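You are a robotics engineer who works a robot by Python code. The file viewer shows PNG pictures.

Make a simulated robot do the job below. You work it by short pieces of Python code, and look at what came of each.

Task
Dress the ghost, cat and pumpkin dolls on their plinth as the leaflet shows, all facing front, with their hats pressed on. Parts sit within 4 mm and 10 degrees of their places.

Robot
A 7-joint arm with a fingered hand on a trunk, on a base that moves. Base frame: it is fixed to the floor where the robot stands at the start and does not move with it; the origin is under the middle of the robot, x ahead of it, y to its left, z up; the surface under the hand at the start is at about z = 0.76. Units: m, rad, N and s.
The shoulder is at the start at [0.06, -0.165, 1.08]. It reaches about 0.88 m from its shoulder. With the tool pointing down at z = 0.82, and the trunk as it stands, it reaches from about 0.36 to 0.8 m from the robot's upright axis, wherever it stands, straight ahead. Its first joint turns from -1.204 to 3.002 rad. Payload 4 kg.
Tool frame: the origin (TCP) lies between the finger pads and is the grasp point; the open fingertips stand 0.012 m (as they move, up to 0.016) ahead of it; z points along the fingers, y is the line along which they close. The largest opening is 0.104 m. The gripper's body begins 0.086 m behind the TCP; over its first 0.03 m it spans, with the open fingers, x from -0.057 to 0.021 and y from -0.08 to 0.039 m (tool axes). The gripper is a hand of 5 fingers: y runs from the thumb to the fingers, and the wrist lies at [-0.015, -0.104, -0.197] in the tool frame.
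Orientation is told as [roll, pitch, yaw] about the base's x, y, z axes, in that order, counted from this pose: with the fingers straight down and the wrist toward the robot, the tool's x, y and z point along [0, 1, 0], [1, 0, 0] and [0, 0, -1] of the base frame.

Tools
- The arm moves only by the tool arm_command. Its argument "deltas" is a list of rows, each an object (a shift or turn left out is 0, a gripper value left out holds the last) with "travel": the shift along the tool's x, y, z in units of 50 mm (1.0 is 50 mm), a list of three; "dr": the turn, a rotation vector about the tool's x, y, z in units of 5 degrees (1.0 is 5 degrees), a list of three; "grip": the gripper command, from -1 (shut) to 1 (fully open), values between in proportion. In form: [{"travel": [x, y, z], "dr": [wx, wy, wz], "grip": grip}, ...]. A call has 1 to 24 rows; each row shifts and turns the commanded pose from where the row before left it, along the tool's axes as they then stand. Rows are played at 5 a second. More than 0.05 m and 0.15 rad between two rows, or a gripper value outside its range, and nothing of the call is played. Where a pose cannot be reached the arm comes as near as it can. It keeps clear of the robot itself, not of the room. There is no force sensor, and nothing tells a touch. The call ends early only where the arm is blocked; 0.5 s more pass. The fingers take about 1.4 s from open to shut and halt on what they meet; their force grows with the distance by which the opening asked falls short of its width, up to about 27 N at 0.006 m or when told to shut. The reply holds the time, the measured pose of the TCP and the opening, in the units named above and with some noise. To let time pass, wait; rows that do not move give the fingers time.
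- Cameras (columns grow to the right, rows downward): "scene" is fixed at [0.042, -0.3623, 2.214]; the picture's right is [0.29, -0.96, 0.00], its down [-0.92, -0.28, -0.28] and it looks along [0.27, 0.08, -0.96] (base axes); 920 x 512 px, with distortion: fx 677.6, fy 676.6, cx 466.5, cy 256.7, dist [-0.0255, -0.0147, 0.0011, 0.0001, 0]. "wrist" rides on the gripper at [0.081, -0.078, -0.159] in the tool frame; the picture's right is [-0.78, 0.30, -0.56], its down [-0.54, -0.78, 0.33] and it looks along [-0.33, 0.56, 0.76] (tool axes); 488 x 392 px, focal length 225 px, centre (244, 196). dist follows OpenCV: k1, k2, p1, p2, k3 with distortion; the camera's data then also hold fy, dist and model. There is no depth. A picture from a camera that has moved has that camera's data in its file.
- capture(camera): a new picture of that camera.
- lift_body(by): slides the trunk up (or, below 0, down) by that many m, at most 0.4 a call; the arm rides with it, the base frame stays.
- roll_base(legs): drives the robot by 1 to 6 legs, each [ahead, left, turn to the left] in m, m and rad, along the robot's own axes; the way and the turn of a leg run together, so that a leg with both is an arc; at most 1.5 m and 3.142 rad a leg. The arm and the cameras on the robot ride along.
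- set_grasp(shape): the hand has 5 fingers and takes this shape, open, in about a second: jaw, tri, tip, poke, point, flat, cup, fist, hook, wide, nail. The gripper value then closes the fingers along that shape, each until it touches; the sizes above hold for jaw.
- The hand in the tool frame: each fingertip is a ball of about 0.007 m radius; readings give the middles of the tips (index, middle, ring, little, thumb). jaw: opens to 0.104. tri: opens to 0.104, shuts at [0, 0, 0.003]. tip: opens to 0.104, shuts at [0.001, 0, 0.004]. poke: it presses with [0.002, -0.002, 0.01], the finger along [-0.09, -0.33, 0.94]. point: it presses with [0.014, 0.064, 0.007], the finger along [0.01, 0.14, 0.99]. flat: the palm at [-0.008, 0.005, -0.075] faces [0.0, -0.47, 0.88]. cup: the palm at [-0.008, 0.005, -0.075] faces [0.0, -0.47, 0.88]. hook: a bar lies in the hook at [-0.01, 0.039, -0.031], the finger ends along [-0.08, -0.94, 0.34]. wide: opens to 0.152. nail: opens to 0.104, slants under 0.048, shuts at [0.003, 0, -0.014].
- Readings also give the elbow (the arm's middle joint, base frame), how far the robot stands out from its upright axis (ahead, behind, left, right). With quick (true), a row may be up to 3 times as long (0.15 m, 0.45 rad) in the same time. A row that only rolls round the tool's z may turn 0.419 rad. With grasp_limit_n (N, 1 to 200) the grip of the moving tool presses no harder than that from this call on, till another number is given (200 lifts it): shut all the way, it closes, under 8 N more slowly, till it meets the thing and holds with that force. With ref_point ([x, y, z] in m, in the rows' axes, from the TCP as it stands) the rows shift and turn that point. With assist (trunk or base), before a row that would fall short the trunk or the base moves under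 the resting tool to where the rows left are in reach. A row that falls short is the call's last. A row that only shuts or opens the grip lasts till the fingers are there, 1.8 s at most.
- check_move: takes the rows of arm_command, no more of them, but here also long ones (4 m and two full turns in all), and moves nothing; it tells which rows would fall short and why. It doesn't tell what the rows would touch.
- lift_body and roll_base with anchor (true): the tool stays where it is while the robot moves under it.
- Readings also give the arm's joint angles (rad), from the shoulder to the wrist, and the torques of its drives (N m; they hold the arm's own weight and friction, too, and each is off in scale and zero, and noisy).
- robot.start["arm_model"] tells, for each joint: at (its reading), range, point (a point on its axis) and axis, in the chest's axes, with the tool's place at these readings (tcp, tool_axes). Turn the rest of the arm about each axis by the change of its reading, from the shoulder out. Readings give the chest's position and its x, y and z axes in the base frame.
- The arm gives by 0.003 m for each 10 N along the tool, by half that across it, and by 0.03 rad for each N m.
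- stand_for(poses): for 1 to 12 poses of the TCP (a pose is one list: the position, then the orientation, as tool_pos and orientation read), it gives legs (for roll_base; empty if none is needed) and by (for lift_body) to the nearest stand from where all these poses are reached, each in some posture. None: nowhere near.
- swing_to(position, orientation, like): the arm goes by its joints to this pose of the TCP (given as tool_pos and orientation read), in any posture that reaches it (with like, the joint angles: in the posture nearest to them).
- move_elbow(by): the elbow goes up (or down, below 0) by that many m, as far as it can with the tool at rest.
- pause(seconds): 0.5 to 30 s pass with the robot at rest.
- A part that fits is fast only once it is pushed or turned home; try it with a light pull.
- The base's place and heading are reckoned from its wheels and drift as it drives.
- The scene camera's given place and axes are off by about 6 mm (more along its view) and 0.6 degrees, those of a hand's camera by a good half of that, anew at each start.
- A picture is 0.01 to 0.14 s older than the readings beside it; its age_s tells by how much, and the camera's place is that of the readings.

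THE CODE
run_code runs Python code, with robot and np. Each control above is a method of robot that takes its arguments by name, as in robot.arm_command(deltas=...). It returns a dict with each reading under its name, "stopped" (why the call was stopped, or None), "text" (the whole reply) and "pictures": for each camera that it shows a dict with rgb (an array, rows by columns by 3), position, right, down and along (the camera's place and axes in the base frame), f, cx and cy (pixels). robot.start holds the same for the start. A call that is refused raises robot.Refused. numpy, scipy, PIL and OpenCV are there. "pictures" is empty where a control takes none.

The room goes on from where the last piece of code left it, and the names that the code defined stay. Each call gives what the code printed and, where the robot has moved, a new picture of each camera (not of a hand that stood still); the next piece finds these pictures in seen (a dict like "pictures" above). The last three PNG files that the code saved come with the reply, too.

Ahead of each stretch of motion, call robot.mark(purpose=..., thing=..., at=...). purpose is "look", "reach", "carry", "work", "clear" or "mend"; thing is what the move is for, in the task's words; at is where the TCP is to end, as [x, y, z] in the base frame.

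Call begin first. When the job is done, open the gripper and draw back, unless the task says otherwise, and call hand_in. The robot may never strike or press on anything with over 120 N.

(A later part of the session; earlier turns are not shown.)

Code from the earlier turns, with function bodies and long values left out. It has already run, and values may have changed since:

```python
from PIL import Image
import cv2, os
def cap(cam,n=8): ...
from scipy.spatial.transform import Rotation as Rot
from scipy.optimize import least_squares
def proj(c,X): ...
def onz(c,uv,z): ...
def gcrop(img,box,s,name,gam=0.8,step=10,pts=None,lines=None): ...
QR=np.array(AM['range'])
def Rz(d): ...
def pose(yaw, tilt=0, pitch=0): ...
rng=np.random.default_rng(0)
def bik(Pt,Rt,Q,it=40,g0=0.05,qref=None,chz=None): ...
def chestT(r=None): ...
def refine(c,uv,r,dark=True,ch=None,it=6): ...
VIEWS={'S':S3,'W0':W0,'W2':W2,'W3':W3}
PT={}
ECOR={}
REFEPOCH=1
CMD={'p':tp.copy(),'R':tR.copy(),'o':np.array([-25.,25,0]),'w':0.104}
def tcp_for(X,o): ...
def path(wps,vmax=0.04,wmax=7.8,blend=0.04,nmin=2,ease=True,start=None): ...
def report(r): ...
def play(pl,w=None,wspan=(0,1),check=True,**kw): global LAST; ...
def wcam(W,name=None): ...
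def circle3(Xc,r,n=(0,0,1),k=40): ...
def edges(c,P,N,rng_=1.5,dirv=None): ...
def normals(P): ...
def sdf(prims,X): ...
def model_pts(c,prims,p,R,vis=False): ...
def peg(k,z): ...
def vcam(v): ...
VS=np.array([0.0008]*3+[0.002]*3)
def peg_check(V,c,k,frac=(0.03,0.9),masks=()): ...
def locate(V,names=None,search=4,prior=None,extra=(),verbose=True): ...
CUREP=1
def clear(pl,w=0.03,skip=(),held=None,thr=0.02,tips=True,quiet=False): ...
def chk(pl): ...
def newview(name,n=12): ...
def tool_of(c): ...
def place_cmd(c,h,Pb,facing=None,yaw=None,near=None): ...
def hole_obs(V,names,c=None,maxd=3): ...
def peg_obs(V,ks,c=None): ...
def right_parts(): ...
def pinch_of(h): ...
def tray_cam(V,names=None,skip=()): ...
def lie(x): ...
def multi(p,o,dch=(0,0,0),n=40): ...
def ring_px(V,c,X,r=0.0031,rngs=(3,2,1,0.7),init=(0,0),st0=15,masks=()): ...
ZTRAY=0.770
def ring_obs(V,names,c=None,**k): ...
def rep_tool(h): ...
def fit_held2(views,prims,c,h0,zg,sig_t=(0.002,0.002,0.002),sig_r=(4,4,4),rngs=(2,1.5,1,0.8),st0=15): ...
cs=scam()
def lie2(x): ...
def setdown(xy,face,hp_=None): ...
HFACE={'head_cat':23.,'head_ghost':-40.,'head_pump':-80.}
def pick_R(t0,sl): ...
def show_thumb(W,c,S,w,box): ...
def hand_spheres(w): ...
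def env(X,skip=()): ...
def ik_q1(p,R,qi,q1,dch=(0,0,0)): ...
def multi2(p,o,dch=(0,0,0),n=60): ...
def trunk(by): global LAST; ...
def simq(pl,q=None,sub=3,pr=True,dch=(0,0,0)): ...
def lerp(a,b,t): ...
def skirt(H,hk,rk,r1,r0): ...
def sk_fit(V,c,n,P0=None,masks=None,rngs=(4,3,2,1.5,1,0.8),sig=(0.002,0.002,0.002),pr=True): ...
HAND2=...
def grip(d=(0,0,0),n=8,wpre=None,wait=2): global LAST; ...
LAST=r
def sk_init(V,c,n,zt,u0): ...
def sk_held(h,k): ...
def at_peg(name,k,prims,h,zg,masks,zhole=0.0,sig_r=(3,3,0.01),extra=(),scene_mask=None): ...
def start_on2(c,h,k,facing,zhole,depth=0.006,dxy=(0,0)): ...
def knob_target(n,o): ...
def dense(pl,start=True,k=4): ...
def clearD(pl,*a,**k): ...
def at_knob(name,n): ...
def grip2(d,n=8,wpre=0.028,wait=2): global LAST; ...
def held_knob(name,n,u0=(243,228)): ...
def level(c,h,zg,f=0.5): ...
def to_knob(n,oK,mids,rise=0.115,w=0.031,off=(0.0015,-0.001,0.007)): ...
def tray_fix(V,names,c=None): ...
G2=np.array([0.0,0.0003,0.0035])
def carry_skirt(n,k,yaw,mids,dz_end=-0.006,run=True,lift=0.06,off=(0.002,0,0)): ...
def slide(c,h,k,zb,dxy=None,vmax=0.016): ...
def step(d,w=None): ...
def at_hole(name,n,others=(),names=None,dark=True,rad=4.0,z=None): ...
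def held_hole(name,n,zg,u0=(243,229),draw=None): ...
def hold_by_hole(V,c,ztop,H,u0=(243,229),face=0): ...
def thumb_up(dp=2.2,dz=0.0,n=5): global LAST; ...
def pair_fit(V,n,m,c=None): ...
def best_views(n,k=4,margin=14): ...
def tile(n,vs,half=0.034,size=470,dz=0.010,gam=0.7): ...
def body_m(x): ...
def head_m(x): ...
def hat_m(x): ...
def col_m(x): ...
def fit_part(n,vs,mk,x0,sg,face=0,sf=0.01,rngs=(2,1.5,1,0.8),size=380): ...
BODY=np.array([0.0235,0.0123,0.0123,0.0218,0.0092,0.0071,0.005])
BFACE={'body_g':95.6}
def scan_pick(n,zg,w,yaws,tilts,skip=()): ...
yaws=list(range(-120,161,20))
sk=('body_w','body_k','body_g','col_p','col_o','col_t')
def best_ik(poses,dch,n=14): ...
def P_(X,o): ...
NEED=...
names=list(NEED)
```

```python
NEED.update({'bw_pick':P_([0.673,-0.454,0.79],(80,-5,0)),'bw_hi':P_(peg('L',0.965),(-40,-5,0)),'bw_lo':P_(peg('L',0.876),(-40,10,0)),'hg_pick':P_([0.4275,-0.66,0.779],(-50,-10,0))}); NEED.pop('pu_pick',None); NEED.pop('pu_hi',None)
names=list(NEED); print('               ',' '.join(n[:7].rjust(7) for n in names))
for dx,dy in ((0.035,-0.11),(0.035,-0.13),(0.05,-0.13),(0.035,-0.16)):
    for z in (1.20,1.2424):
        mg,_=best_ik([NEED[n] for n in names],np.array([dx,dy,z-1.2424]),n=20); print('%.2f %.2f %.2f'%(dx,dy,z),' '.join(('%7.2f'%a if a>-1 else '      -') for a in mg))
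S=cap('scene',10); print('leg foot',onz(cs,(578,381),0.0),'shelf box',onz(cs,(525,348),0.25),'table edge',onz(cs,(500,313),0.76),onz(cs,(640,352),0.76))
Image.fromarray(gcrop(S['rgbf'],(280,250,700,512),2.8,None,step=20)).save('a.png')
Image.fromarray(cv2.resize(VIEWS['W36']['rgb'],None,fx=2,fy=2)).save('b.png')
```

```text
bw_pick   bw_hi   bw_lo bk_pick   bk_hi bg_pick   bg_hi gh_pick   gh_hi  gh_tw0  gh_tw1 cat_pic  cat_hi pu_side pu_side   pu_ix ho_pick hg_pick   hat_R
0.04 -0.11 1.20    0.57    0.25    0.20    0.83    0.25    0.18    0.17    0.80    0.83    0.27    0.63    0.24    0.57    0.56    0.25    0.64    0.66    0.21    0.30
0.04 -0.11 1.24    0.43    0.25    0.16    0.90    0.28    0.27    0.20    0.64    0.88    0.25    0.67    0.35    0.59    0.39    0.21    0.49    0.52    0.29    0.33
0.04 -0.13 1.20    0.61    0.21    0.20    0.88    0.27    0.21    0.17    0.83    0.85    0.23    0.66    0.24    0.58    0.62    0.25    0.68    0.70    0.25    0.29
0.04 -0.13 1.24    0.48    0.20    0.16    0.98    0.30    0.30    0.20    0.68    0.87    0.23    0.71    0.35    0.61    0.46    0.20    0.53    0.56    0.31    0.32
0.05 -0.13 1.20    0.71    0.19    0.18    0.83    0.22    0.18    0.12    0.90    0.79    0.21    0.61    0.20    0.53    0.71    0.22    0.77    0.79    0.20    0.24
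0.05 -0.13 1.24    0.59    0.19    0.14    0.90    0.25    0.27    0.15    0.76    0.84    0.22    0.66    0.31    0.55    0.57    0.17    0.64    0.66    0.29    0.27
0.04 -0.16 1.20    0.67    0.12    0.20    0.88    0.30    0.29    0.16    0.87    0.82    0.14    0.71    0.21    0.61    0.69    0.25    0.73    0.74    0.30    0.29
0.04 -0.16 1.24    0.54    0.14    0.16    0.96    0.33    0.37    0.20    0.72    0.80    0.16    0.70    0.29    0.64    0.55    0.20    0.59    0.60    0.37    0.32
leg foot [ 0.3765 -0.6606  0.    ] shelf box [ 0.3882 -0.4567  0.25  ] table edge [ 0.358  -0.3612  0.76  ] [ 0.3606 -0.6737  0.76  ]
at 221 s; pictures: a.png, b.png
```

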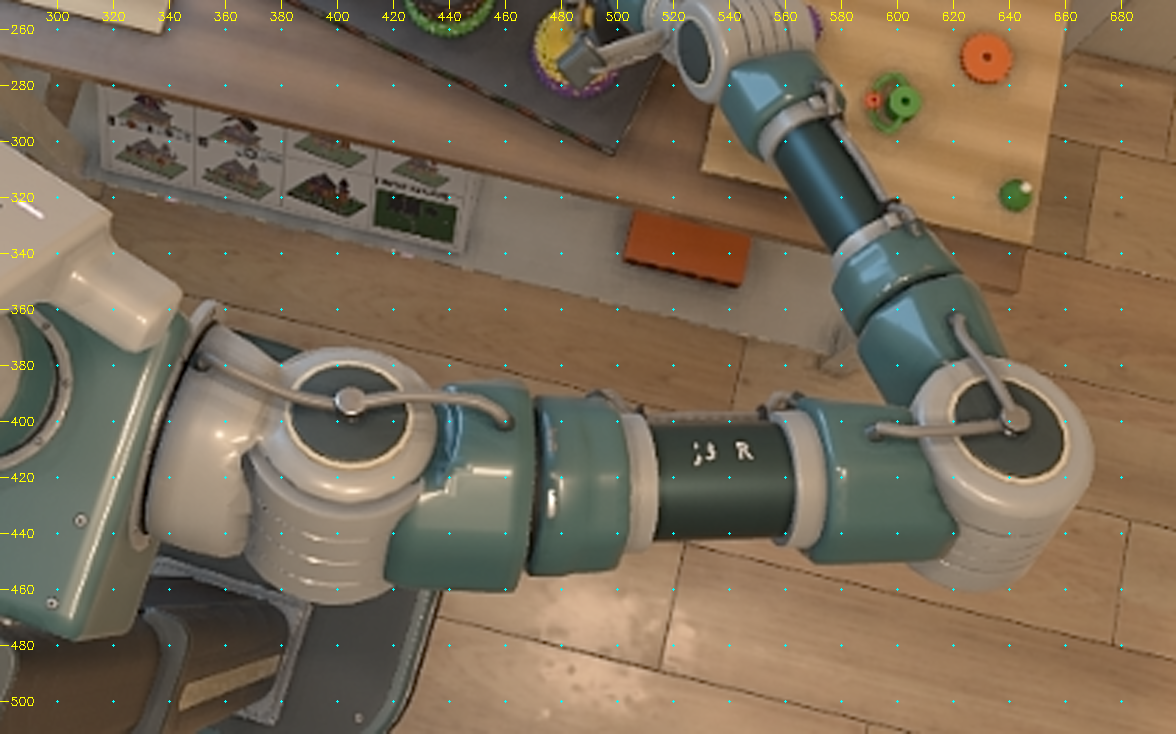

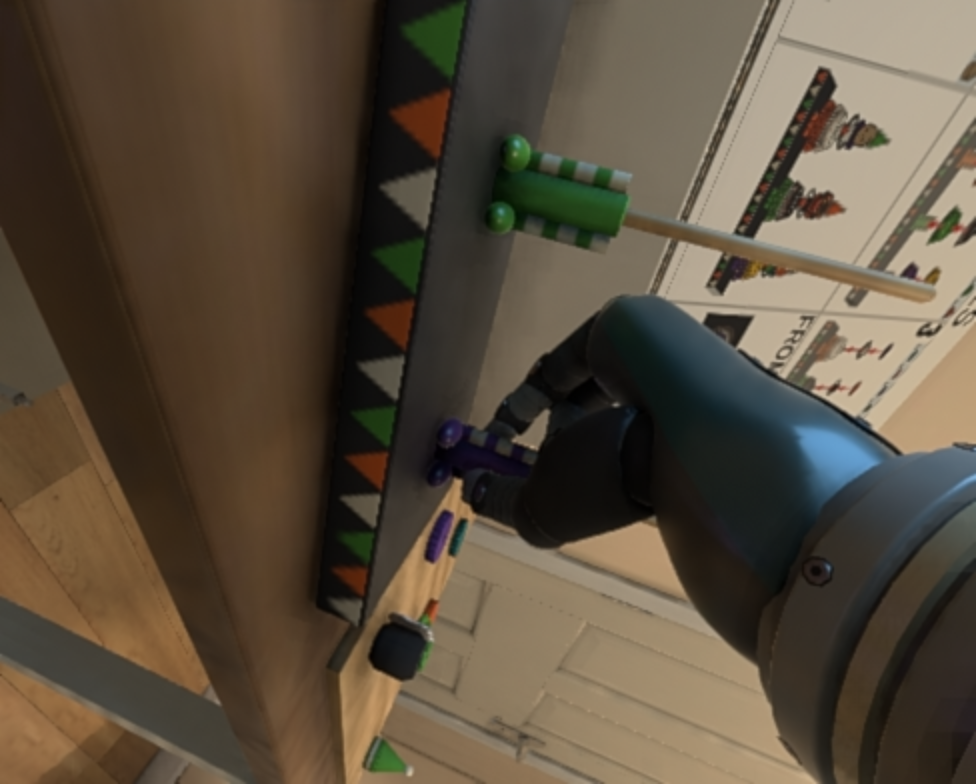

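```python
robot.mark(purpose='clear',thing='yellow over-skirt',at=[float(a) for a in np.r_[CMD['p'][:2],0.962]])
p0=CMD['p'].copy(); o0=CMD['o'].copy()
pl=[(p0+[0,0,z],o0) for z in (0.007,0.012,0.022,0.045,0.075,0.096,0.104)]
r=play(pl,w=0.036,wspan=(0,0.3))
def roll(leg):
    global LAST
    b0=np.array(LAST['robot x, y, heading']); r=robot.roll_base(legs=[leg]); LAST=r; b1=np.array(r['robot x, y, heading'])
    dh=np.degrees(b1[2]-b0[2]); CMD['p']=Rz(dh)@(CMD['p']-np.r_[b0[:2],0])+np.r_[b1[:2],0]; CMD['o']=CMD['o']+[dh,0,0]; CMD['R']=pose(*CMD['o']); print(b0,b1); report(r)
    if r['stopped']: print(r['text'])
    return r
robot.mark(purpose='reach',thing='white body',at=[0.673,-0.454,0.79])
r=roll([0.03,-0.12,0.0])
```

```text
t 223.3 stopped None pos [ 0.437  -0.3061  0.9641] err mm [-0.9  0.2  2.2] rot err mrad [-6.  5. -5.] w 0.0384 
  q [1.148, 1.384, -1.388, 2.065, 1.651, -0.805, 0.051] elbow [0.1465, -0.5939, 1.2126] tq [11.07, 3.48, 7.23, 1.88, 0.44, 1.13, -0.02] tips [0.0003, 0.025, 0.0042] [-0.0006, -0.026, 0.0026] trunk [-0.737, 0.173]
[ 0.0057 -0.0994 -0.003 ] [ 0.0364 -0.2191 -0.006 ]
t 225.2 stopped None pos [ 0.4652 -0.4234  0.9626] err mm [-2.8  3.9  0.7] rot err mrad [-5.  5. -9.] w 0.0384 
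  q [1.147, 1.384, -1.388, 2.063, 1.653, -0.805, 0.049] elbow [0.1695, -0.7139, 1.209] tq [11.47, 3.25, 7.38, 2.59, 0.26, 0.96, 0.06] tips [0.0003, 0.025, 0.0042] [-0.0006, -0.026, 0.0026] trunk [-0.738, 0.172]
at 225 s; pictures: scene, wrist
```

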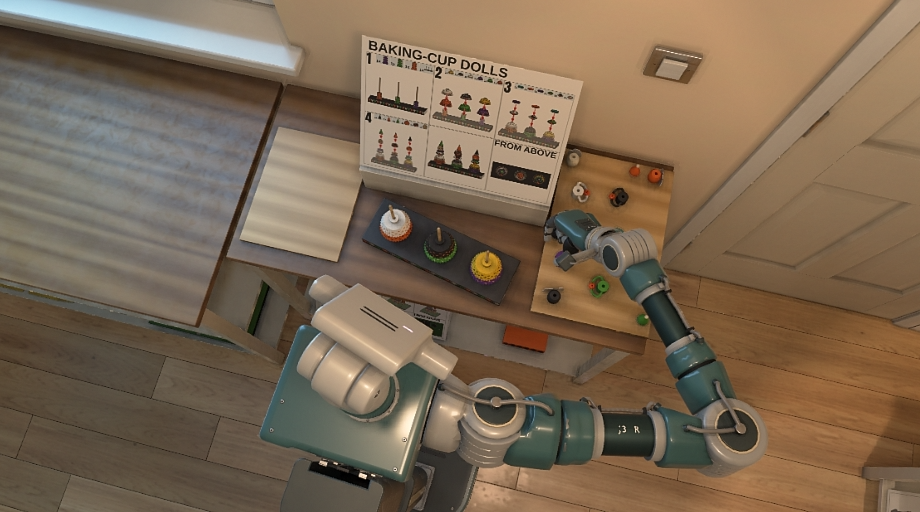

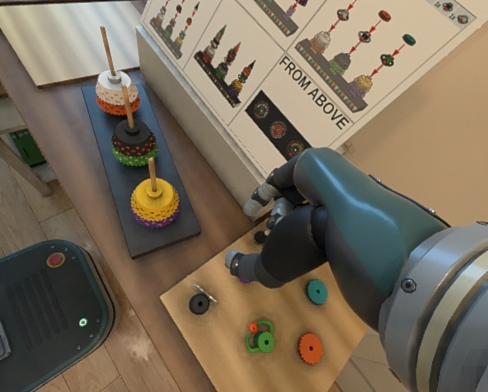

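```python
print(CUREP,REFEPOCH,ECOR,VS)
CUREP=max(list(ECOR.keys())+[CUREP])+1 if isinstance(CUREP,int) else 'e3'
V=newview('W84'); c0=wcam(V)
c,x=locate(V,search=8,prior=np.array([.006,.006,.002,.003,.003,.01]))
ex=ring_obs(V,['col_t','col_o','body_g','head_cat'],c)+peg_obs(V,'LMR',c); print(len(ex))
c,x=locate(V,search=8,prior=np.array([.006,.006,.002,.003,.003,.01]),extra=ex)
pt,Rt=tool_of(c); p0,R0=tool_of(c0); print('true-reported',(pt-p0)*1e3,Rot.from_matrix(Rt@R0.T).as_rotvec()*1e3); print('true-cmd',(pt-CMD['p'])*1e3,Rot.from_matrix(Rt@CMD['R'].T).as_rotvec()*1e3)
for k in 'LMR': peg_check(V,c,k,frac=(0.03,0.4))
ims=[]
for n,k in (('ov_w','L'),('ov_k','M'),('ov_y','R')):
    P,im=sk_fit(V,c,n,P0=peg(k,0.8252),sig=(0.0004,0.0004,0.002),rngs=(2,1.5,1,0.8)); ims.append(im)
Image.fromarray(np.hstack(ims)).save('a.png')
```

```text
1 1 {0: array([-0.0012,  0.0003,  0.0003])} [0.0008 0.0008 0.0008 0.002  0.002  0.002 ]
located by 20 corr [ 0.1 -1.6  0.2  0.1 -0.5  2.3] res px 0.045
4
located by 24 corr [ 0.  -1.4  0.4  0.1  0.1  1.7] res px 0.059
true-reported [-0.0243 -1.2387  0.3521] [0.0787 0.0928 1.7221]
true-cmd [-3.2769  1.8886  0.5431] [-5.3788  5.3945 -5.4381]
peg L seen offset along [ 0.97 -0.24  0.  ] mm: nan nan n 0
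peg M seen offset along [ 0.96 -0.27  0.  ] mm: 0.24 0.07 n 17
peg R seen offset along [ 0.94 -0.35  0.  ] mm: 0.16 0.22 n 24
ov_w shift [ 0.01 -3.13 -0.  ] sd [0.21 0.82 0.7 ] res 0.21
ov_k shift [ 0.24  0.62 -2.14] sd [0.19 0.61 0.77] res 0.2
ov_y shift [-0.11 -0.53  0.29] sd [0.12 0.3  0.63] res 0.11
at 225 s; pictures: a.png
```

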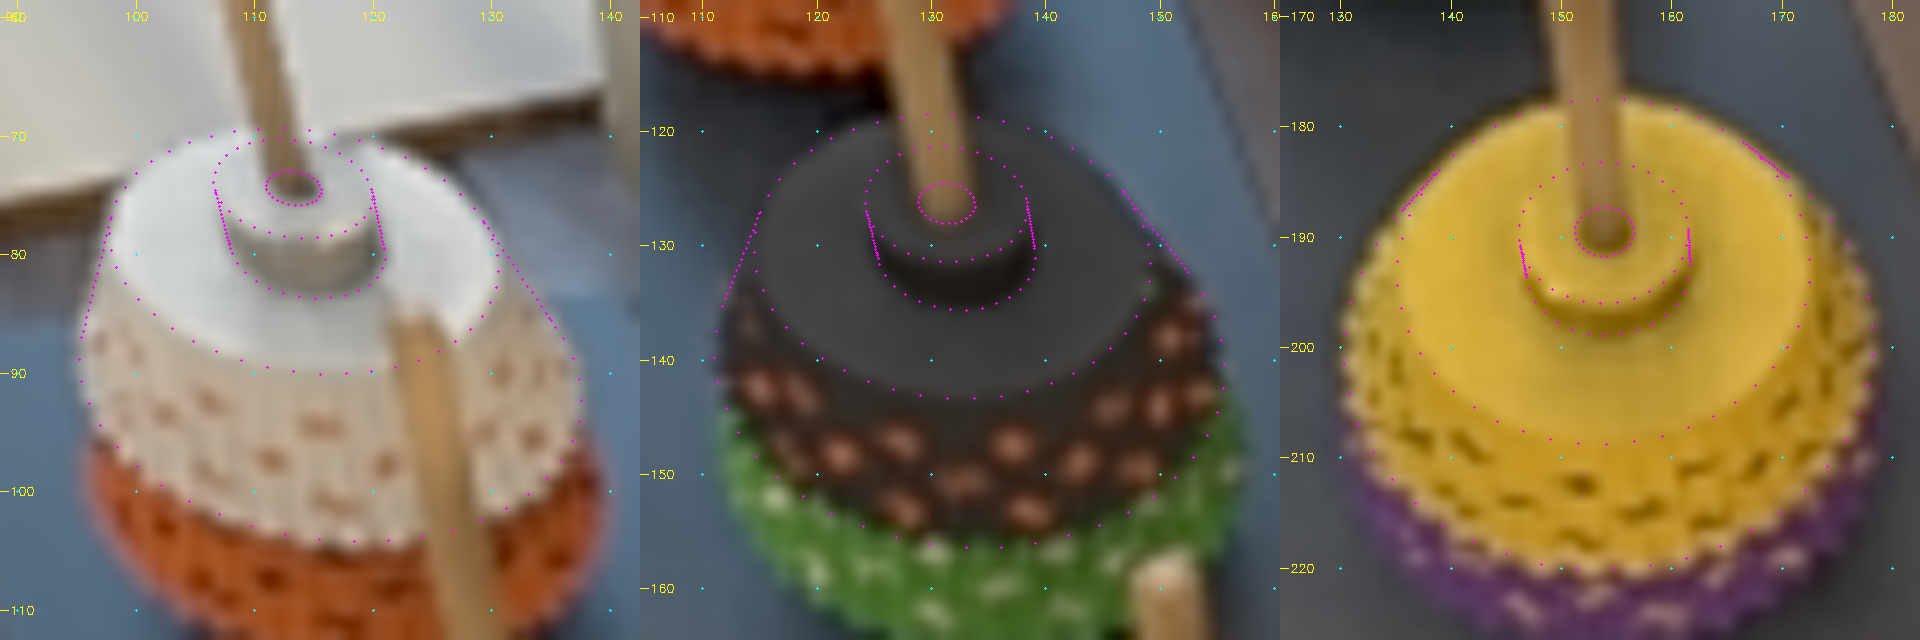

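```python
ECOR[CUREP]=np.array([-0.0003,-0.0015,0.001]); CMD['p']=CMD['p']+[-0.0011,0.0015,0]
def bez(C,t): t=np.array(t)[:,None]; return (1-t)**3*C[0]+3*t*(1-t)**2*C[1]+3*t*t*(1-t)*C[2]+t**3*C[3]
def arm_pts(x,n=24):
    C=np.array(x[:12]).reshape(4,3); A=bez(C,np.linspace(0,1,n)); return A,A*[1,-1,1]
vs=['W20','W5','W19','W4','W3']; views=[(VIEWS[v],vcam(v)) for v in vs]; Pg=np.array([0.4717,-0.5587,ZTRAY]); Rg=Rz(95.6)
xa0=np.array([2,11,18, 4,30,11, 20,28,6, 22,6,8, 2.5])*1e-3; xa=xa0.copy(); core=body_m(BODY)
def arm_edges(x,cc,P=Pg,R=Rg):
    out=[];vis=[]
    for A in arm_pts(x):
        X=A@R.T+P; T=np.gradient(X,axis=0); n=np.cross(T,X-cc['position']); n/=np.linalg.norm(n,axis=1)[:,None]
        for s in (1,-1): out.append(X+s*n*x[12])
    return out
for rg in (2.5,2,1.5,1,0.8):
    D=[]
    for Vv,cc in views:
        L=arm_edges(xa,cc); X=np.vstack(L); Pp=proj(cc,X); N=np.nan_to_num(np.vstack([normals(proj(cc,l)) for l in L]))
        Xl=(X-Pg)@Rg; eye=Rg.T@(cc['position']-Pg); d=eye-Xl; d/=np.linalg.norm(d,axis=1)[:,None]; t=np.arange(-0.0,0.05,0.001)
        v=sdf(core,Xl[:,None]+t[None,:,None]*d[:,None]).min(1)>0.0012; v&=sdf(core,Xl[:,None]-t[None,:,None]*d[:,None]).min(1)>0.0008
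        E,st=edges(Vv,Pp,N,rg); D.append((E,N,np.clip((st-4)/15,0,1)*v))
    f=lambda y:np.concatenate([D[i][2]*((proj(cc,np.vstack(arm_edges(y*1e-3,cc)))-D[i][0])*D[i][1]).sum(1)/0.4 for i,(Vv,cc) in enumerate(views)]+[(y-xa0*1e3)/np.r_[[2,1,2],[6]*6,[2,1,2],0.5]])
    xa=least_squares(f,xa*1e3,loss='soft_l1',f_scale=0.8).x*1e-3
print((xa*1e3).round(1)); print((arm_pts(xa,9)[0]*1e3).round(1))
ims=[]
for Vv,cc in views[:4]:
    u=proj(cc,Pg+Rg@[0.008,0,0.012]); hh=int(0.034*225/((Pg-cc['position'])@cc['along'])); b=(int(u[0]-hh),int(u[1]-hh),int(u[0]-hh)+2*hh,int(u[1]-hh)+2*hh)
    ims.append(cv2.resize(gcrop(Vv['rgbf'],b,470/(2*hh),None,lines=[proj(cc,l) for l in arm_edges(xa,cc)]),(470,470)))
Image.fromarray(np.hstack(ims)).save('a.png')
A=arm_pts(xa,60)[0]
for ang in (0,15,25,30,40,50,60,75,90):
    row=[]
    for R_ in (0.0185,0.021,0.024):
        t=R_*np.array([np.cos(np.radians(ang)),np.sin(np.radians(ang))]); dh=np.linalg.norm(A[:,:2]-t,axis=1); z1=np.max(A[:,2]+np.sqrt(np.clip((0.007+xa[12])**2-dh**2,0,None))*(dh<0.007+xa[12])-1*(dh>=0.007+xa[12]))
        dp=np.linalg.norm(t-[0.0218,0]); z2=0.0092+np.sqrt(max(0.0133**2-dp**2,0))*0.95 if dp<0.0133 else 0; row.append(round((0.0235-max(z1,z2))*1e3,1))
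    print(ang,'max depth below top',row)
```

```text
[ 0.4 11.  17.9  3.6 29.3 13.8 13.3 24.   9.7 29.9  6.4  5.3  2.4]
[[ 0.4 11.  17.9]
 [ 1.9 16.8 16.4]
 [ 4.  20.5 14.8]
 [ 6.8 22.3 13.3]
 [10.1 22.2 11.7]
 [14.1 20.4 10.1]
 [18.8 17.1  8.5]
 [24.  12.4  6.9]
 [29.9  6.4  5.3]]
0 max depth below top [np.float64(2.1), np.float64(1.7), np.float64(1.8)]
15 max depth below top [np.float64(3.1), np.float64(2.9), np.float64(3.2)]
25 max depth below top [np.float64(5.3), np.float64(5.3), np.float64(6.1)]
30 max depth below top [np.float64(7.1), np.float64(7.3), np.float64(6.9)]
40 max depth below top [np.float64(8.3), np.float64(6.5), np.float64(5.6)]
50 max depth below top [np.float64(6.7), np.float64(5.0), np.float64(4.3)]
60 max depth below top [np.float64(1.3), np.float64(2.3), np.float64(2.5)]
75 max depth below top [np.float64(-1.8), np.float64(-1.1), np.float64(-0.1)]
90 max depth below top [np.float64(-2.0), np.float64(-1.1), np.float64(0.6)]
at 225 s; pictures: a.png
```

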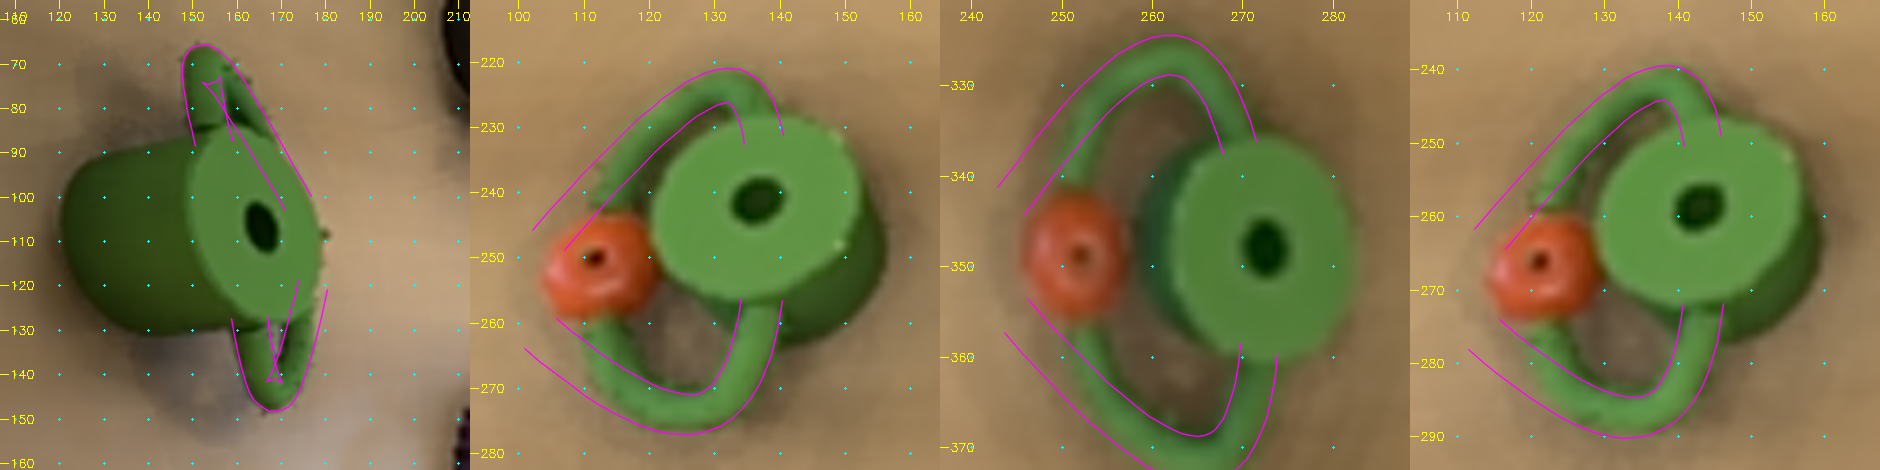

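```python
BM=body_m(BODY); PT['body_w']=np.array([0.6727,-0.4543,0.7935]); PT['body_k']=np.array([0.6874,-0.5548,0.7935]); PT['body_g']=np.array([0.4717,-0.5587,0.7935])
oB=np.array([77,-3,-1.0]); XB=PT['body_w']-[0,0,0.004]; pB=XB-pose(*oB)@G2; p0=CMD['p'].copy(); o0=CMD['o'].copy()
pl=path([((0.60,-0.485,0.91),o0+(oB-o0)*0.75),(pB+[0.0,-0.006,0.055],oB),(pB+[0.001,-0.001,0.010],oB)],vmax=0.04,blend=0.04); pl=pl[:-1]+[lerp(pl[-2],pl[-1],0.7),pl[-1]]
clearD(pl,0.035,thr=0.025,skip=('table',)); chk(pl); Q=simq(pl,pr=False); print(Q[::2].round(2))
oP2=np.array([-43,-3,-1.]); pa=tcp_for(peg('L',0.962),oP2)
pl2=path([(pB+[0,-0.006,0.07],oB),((0.56,-0.45,0.96),(50,-3,-1)),((0.48,-0.25,0.985),(-5,-3,-1)),(pa+[0,0,0.012],oP2),(pa,oP2),(pa-[0,0,0.085],oP2+[0,14,0])],start=(pB,oB),vmax=0.04,wmax=7.5)
Q2=simq(pl2,q=Q[-1],pr=False); print(Q2[::3].round(2),Q2[-1].round(2)); chk(pl+pl2); clear(dense(pl2,start=False),0.024,thr=0.025,skip=('table','body_w'))
```

```text
clearance mm: [(-2, 'body_w', 'ttip', 44), (12, 'box', 'index', 44)]
11 rows: every row is in reach
[[ 1.14  1.35 -1.38  1.98  1.71 -0.81 -0.1 ]
 [ 1.13  1.21 -1.36  1.73  1.83 -0.9  -0.51]
 [ 1.12  1.06 -1.31  1.43  1.92 -1.01 -0.94]
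 [ 1.1   0.83 -1.29  1.07  1.96 -1.08 -1.29]
 [ 1.06  0.64 -1.27  0.76  1.99 -1.1  -1.54]
 [ 1.05  0.61 -1.26  0.71  2.   -1.09 -1.57]]
[[ 1.06  0.63 -1.27  0.75  1.99 -1.1  -1.54]
 [ 1.12  1.   -1.31  1.42  1.84 -0.91 -0.94]
 [ 1.15  1.21 -1.33  1.96  1.33 -0.82 -0.01]
 [ 1.1   1.04 -1.29  2.22  0.79 -1.18  0.85]
 [ 1.11  0.67 -1.33  2.28  0.59 -1.75  1.4 ]
 [ 1.34  0.26 -1.57  2.05  0.78 -2.01  2.02]
 [ 1.45 -0.1  -1.71  1.66  1.06 -2.01  2.44]
 [ 1.31 -0.04 -1.88  1.74  0.78 -1.83  2.66]] [ 1.31 -0.04 -1.88  1.74  0.78 -1.83  2.66]
33 rows: every row is in reach
clearance mm: [(2, 'pegL', 'curl', 79), (11, 'leaflet', 'index', 11), (15, 'box', 'index', 0), (15, 'dollL', 'ttip', 84)]
at 225 s; pictures: scene, wrist
```

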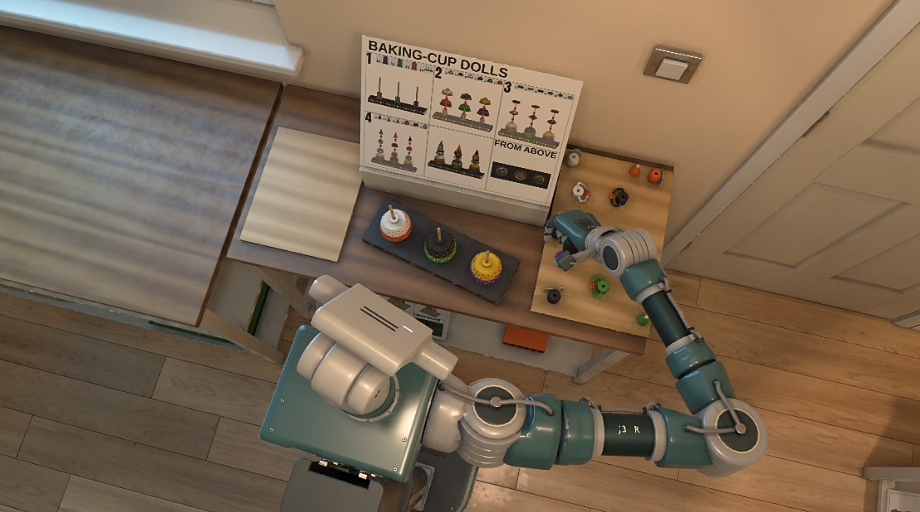

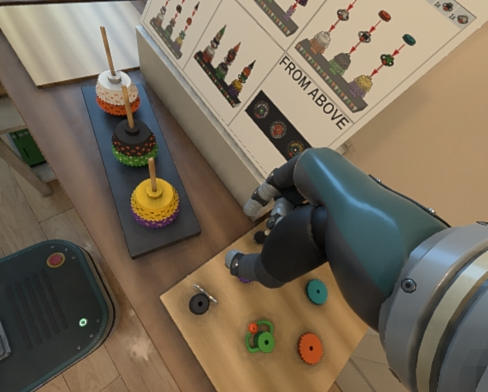

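```python
robot.mark(purpose='reach',thing='white body',at=[float(a) for a in pB]); r=play(pl,w=0.035)
```

```text
t 227.9 stopped None pos [ 0.6727 -0.4555  0.8031] err mm [-0.7  0.1  0.1] rot err mrad [-8.  4. -8.] w 0.0368 
  q [1.042, 0.63, -1.248, 0.766, 1.963, -1.084, -1.525] elbow [0.3469, -0.5702, 1.1028] tq [22.83, 3.0, 5.07, 3.56, 0.8, 0.29, 0.07] tips [0.001, 0.0241, 0.0035] [-0.0006, -0.026, 0.0026] trunk [-0.738, 0.172]
at 228 s; pictures: scene, wrist
```

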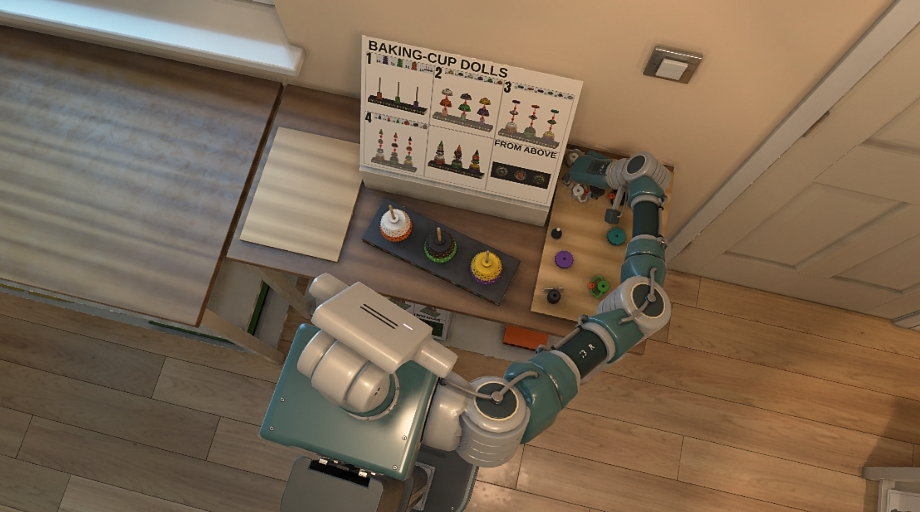

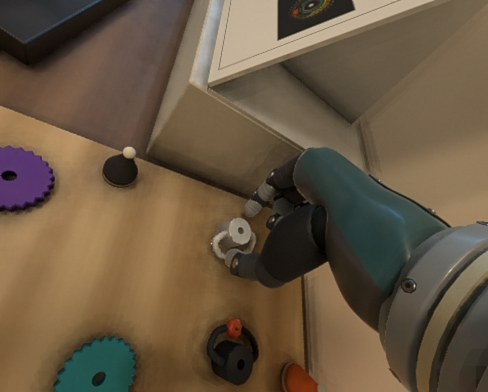

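```python
V=newview('W85'); c0=vcam('W85')
Image.fromarray(gcrop(V['rgbf'],(150,130,400,392),4,None,pts=[proj(c0,PT[n]) for n in right_parts()],step=20)).save('a.png')
```

```text
at 228 s; pictures: a.png
```

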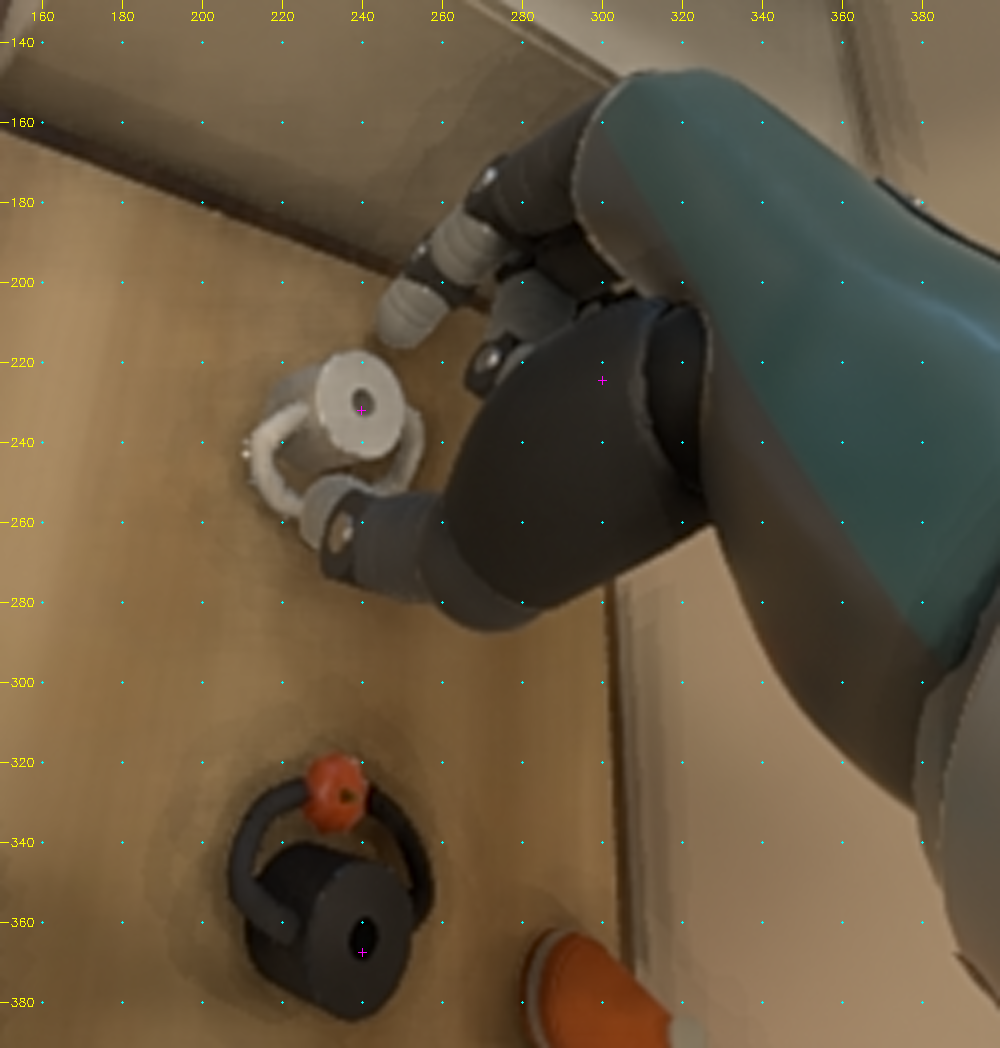

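```python
XA=np.array([0.4,11,17.9, 3.6,29.3,13.8, 19,25.5,8.5, 21.8,6,8, 2.4])*1e-3
def rcam(name,names,search=4,lm=None,verbose=True):
    V=VIEWS[name]; c0=vcam(name); ex=[]
    for n in names:
        uv=proj(c0,PT[n]); depth=(PT[n]-c0['position'])@c0['along']
        if depth<0.05 or not(6<uv[0]<482 and 6<uv[1]<386) or cv2.pointPolygonTest(np.array(HAND2,np.float32),(float(uv[0]),float(uv[1])),True)>-3: continue
        rr=0.0031*225/depth
        if n.startswith('hat'): u=refine(V,uv,rr*1.9,False); u=refine(V,u,rr*1.9,False); ex.append((PT[n],u,0.6)); continue
        u=refine(V,uv,rr*2.0,True); u=refine(V,u,rr*1.6,True); u=ring_px(V,c0,onz(c0,u,PT[n][2]),rngs=(1.5,1,0.7)); ex.append((PT[n],u,0.25))
    c,x=locate(V,names=lm,extra=ex,search=search,prior=np.array([.0015,.0015,.001,.003,.003,.003]),verbose=verbose)
    if verbose: print('  holes',len(ex),[(proj(c,a)-b).round(1).tolist() for a,b,_ in ex],'tool-cmd',((tool_of(c)[0]-CMD['p'])*1e3).round(1))
    return c
for n in ('hat_g','hat_k','hat_o'): PT[n][2]=0.8078
PT['hat_k'][:2]=[0.5646,-0.4335]
c=rcam('W85',['col_p','col_t','body_k','body_w','hat_k'])
def body_draw(V,c,P,R,size=640):
    u=proj(c,P+R@[0.006,0,0.012]); hh=int(0.034*c['f']/((P-c['position'])@c['along'])); b=(int(u[0]-hh),int(u[1]-hh),int(u[0]-hh)+2*hh,int(u[1]-hh)+2*hh)
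    Pp,N,v=model_pts(c,BM,P,R,vis=True); im=gcrop(V['rgbf'],b,size/(2*hh),None,lines=[proj(c,l) for l in arm_edges(XA,c,P,R)],gam=0.7); s=size/(2*hh)
    for q_ in Pp[v]: cv2.circle(im,(int((q_[0]-b[0]+.5)*s),int((q_[1]-b[1]+.5)*s)),1,(0,255,0),-1)
    return cv2.resize(im,(size,size))
Image.fromarray(np.hstack([body_draw(V,c,np.r_[PT['body_w'][:2],ZTRAY],Rz(-70)),body_draw(VIEWS['W19'],vcam('W19'),Pg,Rg),body_draw(VIEWS['W15'],vcam('W15'),np.r_[PT['body_w'][:2],ZTRAY],Rz(-70))])).save('a.png')
pt,Rt=tool_of(c); print('top rel pinch',(PT['body_w']-pt-Rt@G2)*1e3)
for uv in ((301.5,290),(304,360)): print('tray edge',onz(c,uv,0.770))
for uv in ((304,290),(307.5,360)): print('table/wall',onz(c,uv,0.760))
```

```text
located by 6 corr [ -3.9  -2.   -4.1  12.4 -29.3 -14.1] res px 0.289
  holes 5 [[0.2, 0.6], [-0.3, -10.0], [0.2, 0.6], [-1.8, -0.2], [-2.9, 0.3]] tool-cmd [-0.8 -1.2 -0.5]
top rel pinch [-0.2524  2.1574 -5.5208]
tray edge [ 0.7887 -0.4901  0.77  ]
tray edge [ 0.7896 -0.5578  0.77  ]
table/wall [ 0.806  -0.4877  0.76  ]
table/wall [ 0.8082 -0.5598  0.76  ]
at 228 s; pictures: a.png
```

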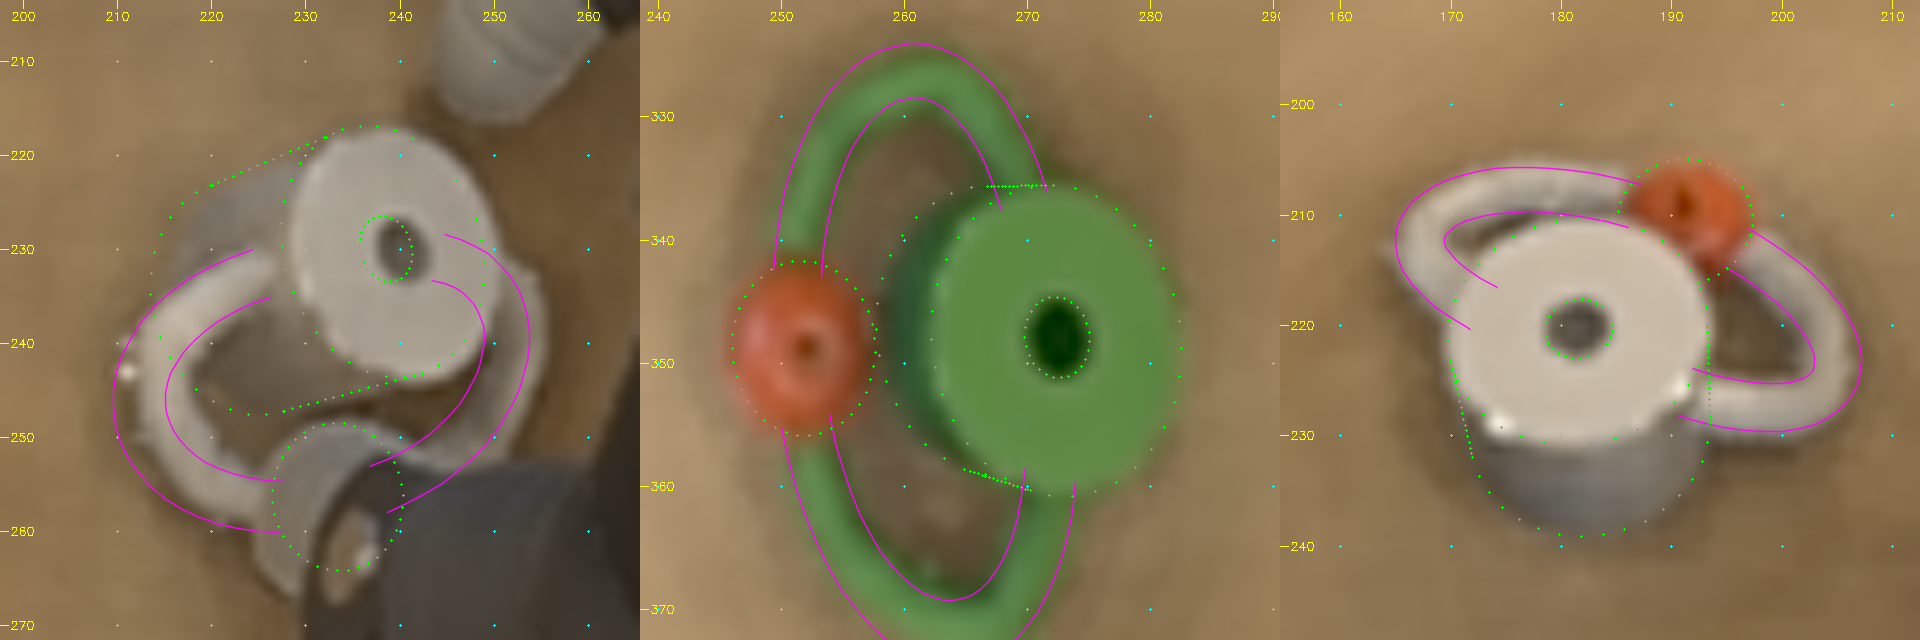

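```python
c0=vcam('W85'); ims=[]
for n in ['col_p','col_t','body_k','body_w','hat_k']:
    u=proj(c0,PT[n]); print(n,PT[n],u.round(1)); x0=int(np.clip(u[0]-16,0,456)); y0=int(np.clip(u[1]-16,0,360))
    ims.append(gcrop(V['rgbf'],(x0,y0,x0+32,y0+32),11,None,pts=[u],gam=0.6))
Image.fromarray(np.hstack(ims)).save('a.png')
```

```text
col_p [ 0.5126 -0.4639  0.7786] [  6.9 177.9]
col_t [ 0.5972 -0.5637  0.7786] [ 96.3 382.8]
body_k [ 0.6874 -0.5548  0.7935] [240.1 367.6]
body_w [ 0.6727 -0.4543  0.7935] [239.9 232.2]
hat_k [ 0.5646 -0.4335  0.8078] [126.8 154.1]
at 228 s; pictures: a.png
```

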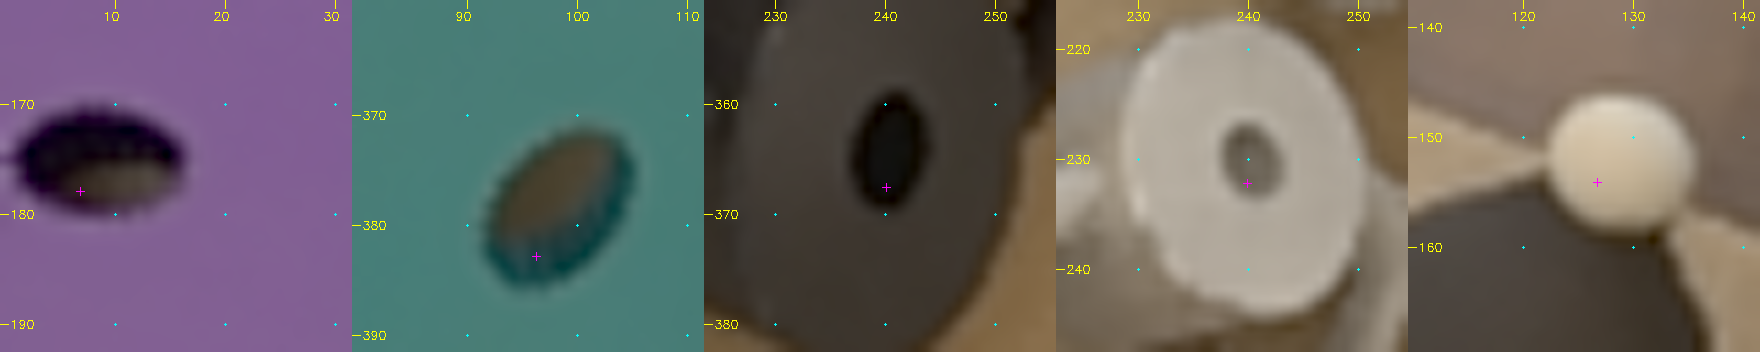

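```python
from scipy.ndimage import map_coordinates, gaussian_filter
def ring_find(V,c,X,r=0.0031,S=6,sphere=False):
    P0=proj(c,circle3(X,r,(c['position']-X) if sphere else [0,0,1],k=33)[:-1]); ce=proj(c,X); N=normals(np.vstack([P0[-1:],P0,P0[:1]]))[1:-1]; N*=np.sign(((P0-ce)*N).sum(1))[:,None]
    img=V['rgbf']; samp=lambda Q:np.stack([map_coordinates(img[...,k],[Q[...,1],Q[...,0]],order=1,mode='nearest') for k in range(3)],-1)
    best=np.zeros(2)
    for st,rg in ((0.5,S),(0.1,0.6)):
        g=np.arange(-rg,rg+1e-6,st); Dd=np.stack(np.meshgrid(g,g),-1).reshape(-1,2)+best
        a=samp(P0[None]+Dd[:,None]+0.8*N); b=samp(P0[None]+Dd[:,None]-0.8*N)
        sc=np.sqrt(np.linalg.norm(np.log(a+8)-np.log(b+8),axis=-1)+1e-3).mean(1); best=Dd[sc.argmax()]
    return ce+best
def rcam(name,names,search=4,lm=None,verbose=True,extra=()):
    V=VIEWS[name]; c0=vcam(name); ex=list(extra)
    for n in names:
        uv=proj(c0,PT[n]); depth=(PT[n]-c0['position'])@c0['along']
        if depth<0.05 or not(6<uv[0]<482 and 6<uv[1]<386) or cv2.pointPolygonTest(np.array(HAND2,np.float32),(float(uv[0]),float(uv[1])),True)>-3: continue
        S_=min(7,max(3,0.003*225/depth+1))
        if n.startswith('hat'): ex.append((PT[n],ring_find(V,c0,PT[n],0.0039,S_,True),0.5))
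        else: ex.append((PT[n],ring_find(V,c0,PT[n],0.0031,S_),0.25+0.02/depth))
    c,x=locate(V,names=lm,extra=ex,search=search,prior=np.array([.0015,.0015,.001,.003,.003,.003]),verbose=verbose)
    if verbose: print('  holes',len(ex),[(proj(c,a)-b).round(1).tolist() for a,b,_ in ex],'tool-cmd',((tool_of(c)[0]-CMD['p'])*1e3).round(1))
    return c
c=rcam('W85',right_parts(),lm=['lf0'])
Image.fromarray(body_draw(V,c,np.r_[PT['body_w'][:2],ZTRAY],Rz(-70))).save('a.png')
pt,Rt=tool_of(c); print('top rel pinch',(PT['body_w']-pt-Rt@G2)*1e3)
for uv in ((301.5,290),(304,360)): print('tray edge',onz(c,uv,0.770))
for uv in ((304,290),(307.5,360)): print('table/wall',onz(c,uv,0.760))
Image.fromarray(gcrop(V['rgbf'],(280,260,340,380),8,None,gam=0.6)).save('b.png')
```

```text
located by 5 corr [-0.6 -1.5  0.  -1.9 -1.8 -1. ] res px 0.138
  holes 5 [[0.1, -0.0], [-0.0, -0.0], [0.4, 0.1], [-0.2, 0.2], [-0.8, -0.3]] tool-cmd [-2.6 -1.4 -0.3]
top rel pinch [ 1.5997  2.4309 -5.655 ]
tray edge [ 0.7835 -0.4897  0.77  ]
tray edge [ 0.7863 -0.5567  0.77  ]
table/wall [ 0.7998 -0.4874  0.76  ]
table/wall [ 0.804  -0.5585  0.76  ]
at 228 s; pictures: a.png, b.png
```

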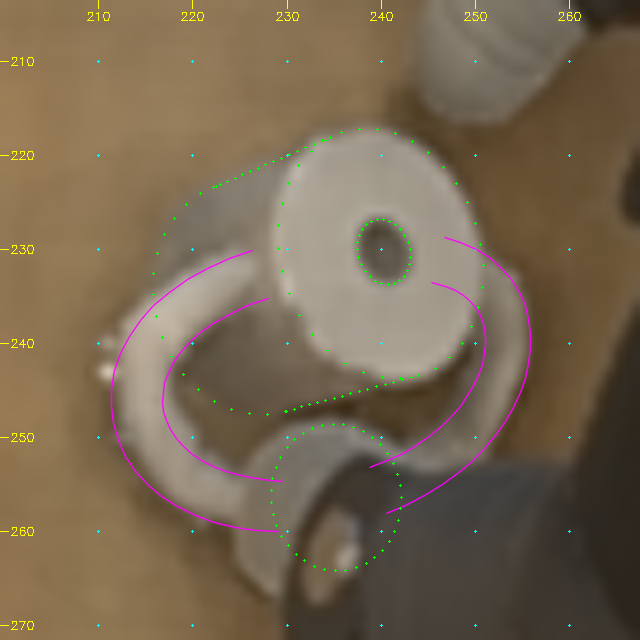

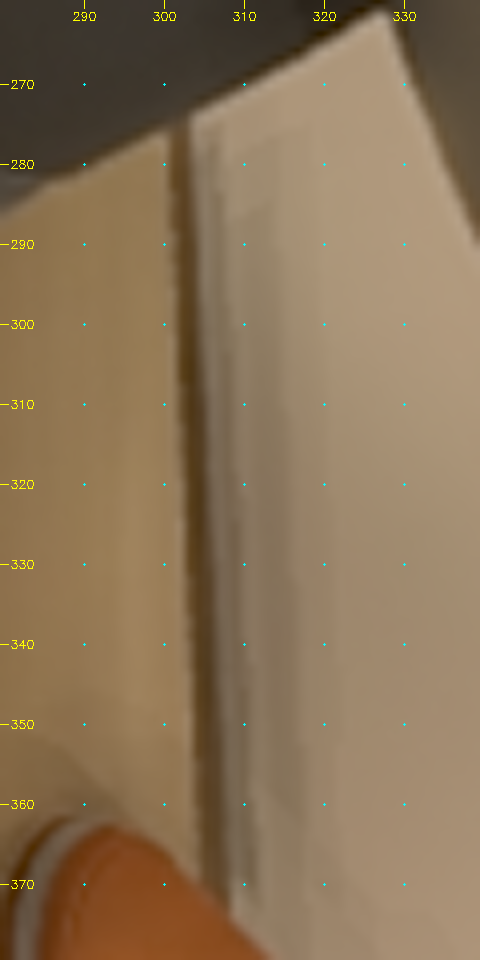

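```python
r=step([0.0014,0.0022,-0.0095])
```

```text
t 228.7 stopped None pos [ 0.6744 -0.4534  0.7937] err mm [-0.4  0.   0.2] rot err mrad [-8.  4. -8.] w 0.0369 
  q [1.033, 0.602, -1.241, 0.719, 1.963, -1.084, -1.552] elbow [0.3499, -0.5622, 1.0991] tq [23.62, 2.41, 4.98, 3.49, 0.86, 0.15, 0.09] tips [0.001, 0.0241, 0.0035] [-0.0006, -0.026, 0.0026] trunk [-0.738, 0.172]
at 229 s; pictures: scene, wrist
```

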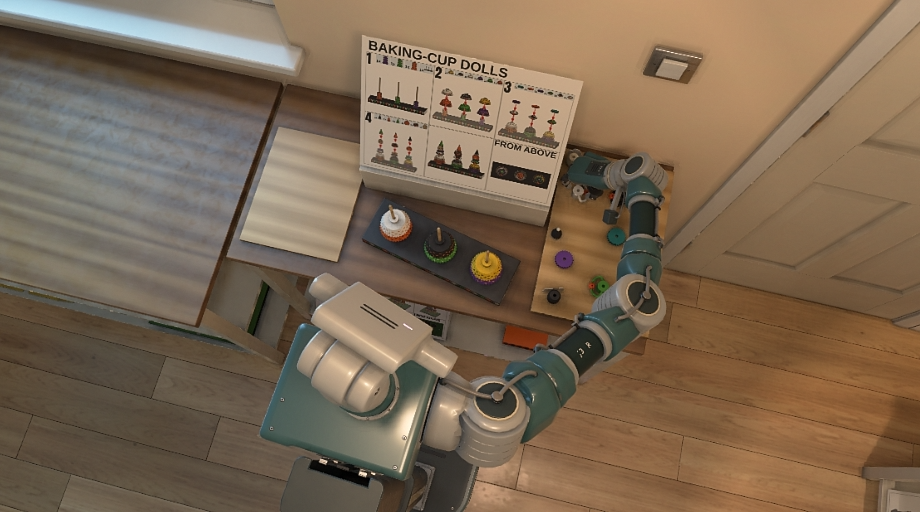

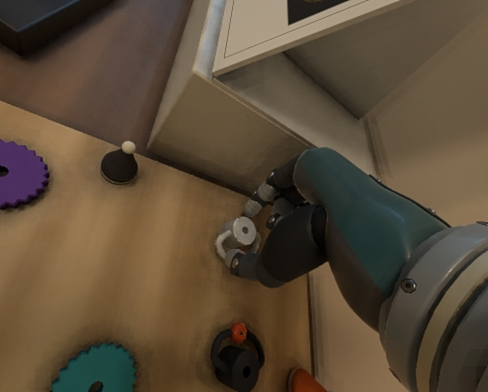

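```python
def at_part(name,n,lm=['lf0'],r=0.0031):
    V=newview(name); c=rcam(name,right_parts(),lm=lm); u=ring_find(V,c,PT[n],r,3,n.startswith('hat')); X=onz(c,u,PT[n][2]); pt,Rt=tool_of(c); d=X-pt-Rt@G2
    print(n,'px',u.round(1),'at',X,'rel pinch',(d*1e3).round(2),'along/across',(d@Rz(CMD['o'][0])*1e3).round(2)); return V,c,X,d
V,c,X,d=at_part('W86','body_w')
Image.fromarray(body_draw(V,c,np.r_[X[:2],ZTRAY],Rz(-70))).save('a.png')
```

```text
located by 3 corr [-0.4 -1.8 -0.4 -0.8  0.1  0.6] res px 0.112
  holes 3 [[-0.0, -0.1], [0.1, 0.1], [-0.2, 0.1]] tool-cmd [-2.5 -1.5 -0.3]
body_w px [244.8 229.7] at [ 0.6725 -0.4542  0.7935] rel pinch [-0.11  0.41  3.81] along/across [0.37 0.2  3.81]
at 229 s; pictures: a.png
```

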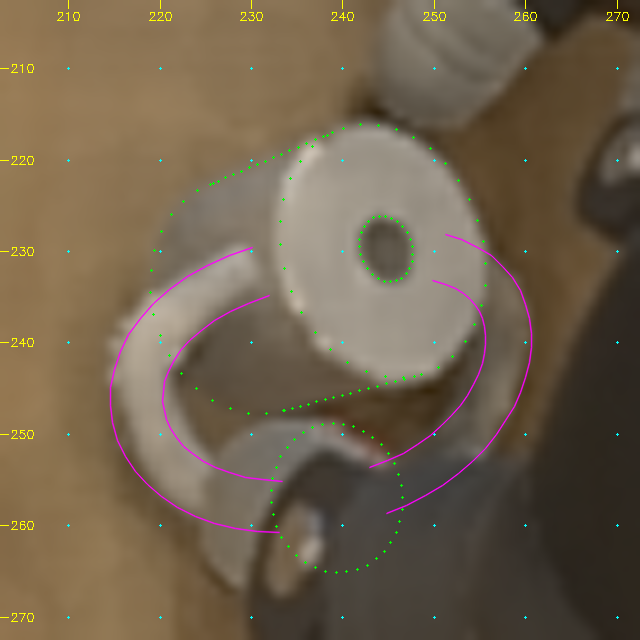

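```python
def gap(r): return round(r['fingertips'][0][1]-r['fingertips'][4][1]-0.014,4)
r=grip(n=6); print('gap',gap(r))
```

```text
t 230.4 stopped None pos [ 0.6744 -0.4534  0.7938] err mm [-0.4  0.   0.3] rot err mrad [-8.  4. -8.] w 0.0215 
  q [1.035, 0.604, -1.241, 0.721, 1.963, -1.082, -1.552] elbow [0.3499, -0.5622, 1.0991] tq [22.78, 2.62, 5.11, 3.31, 0.94, 0.14, 0.03] tips [0.0003, 0.0156, 0.0043] [0.0, -0.0193, 0.0026] trunk [-0.738, 0.172]
gap 0.0209
at 230 s; pictures: scene, wrist
```

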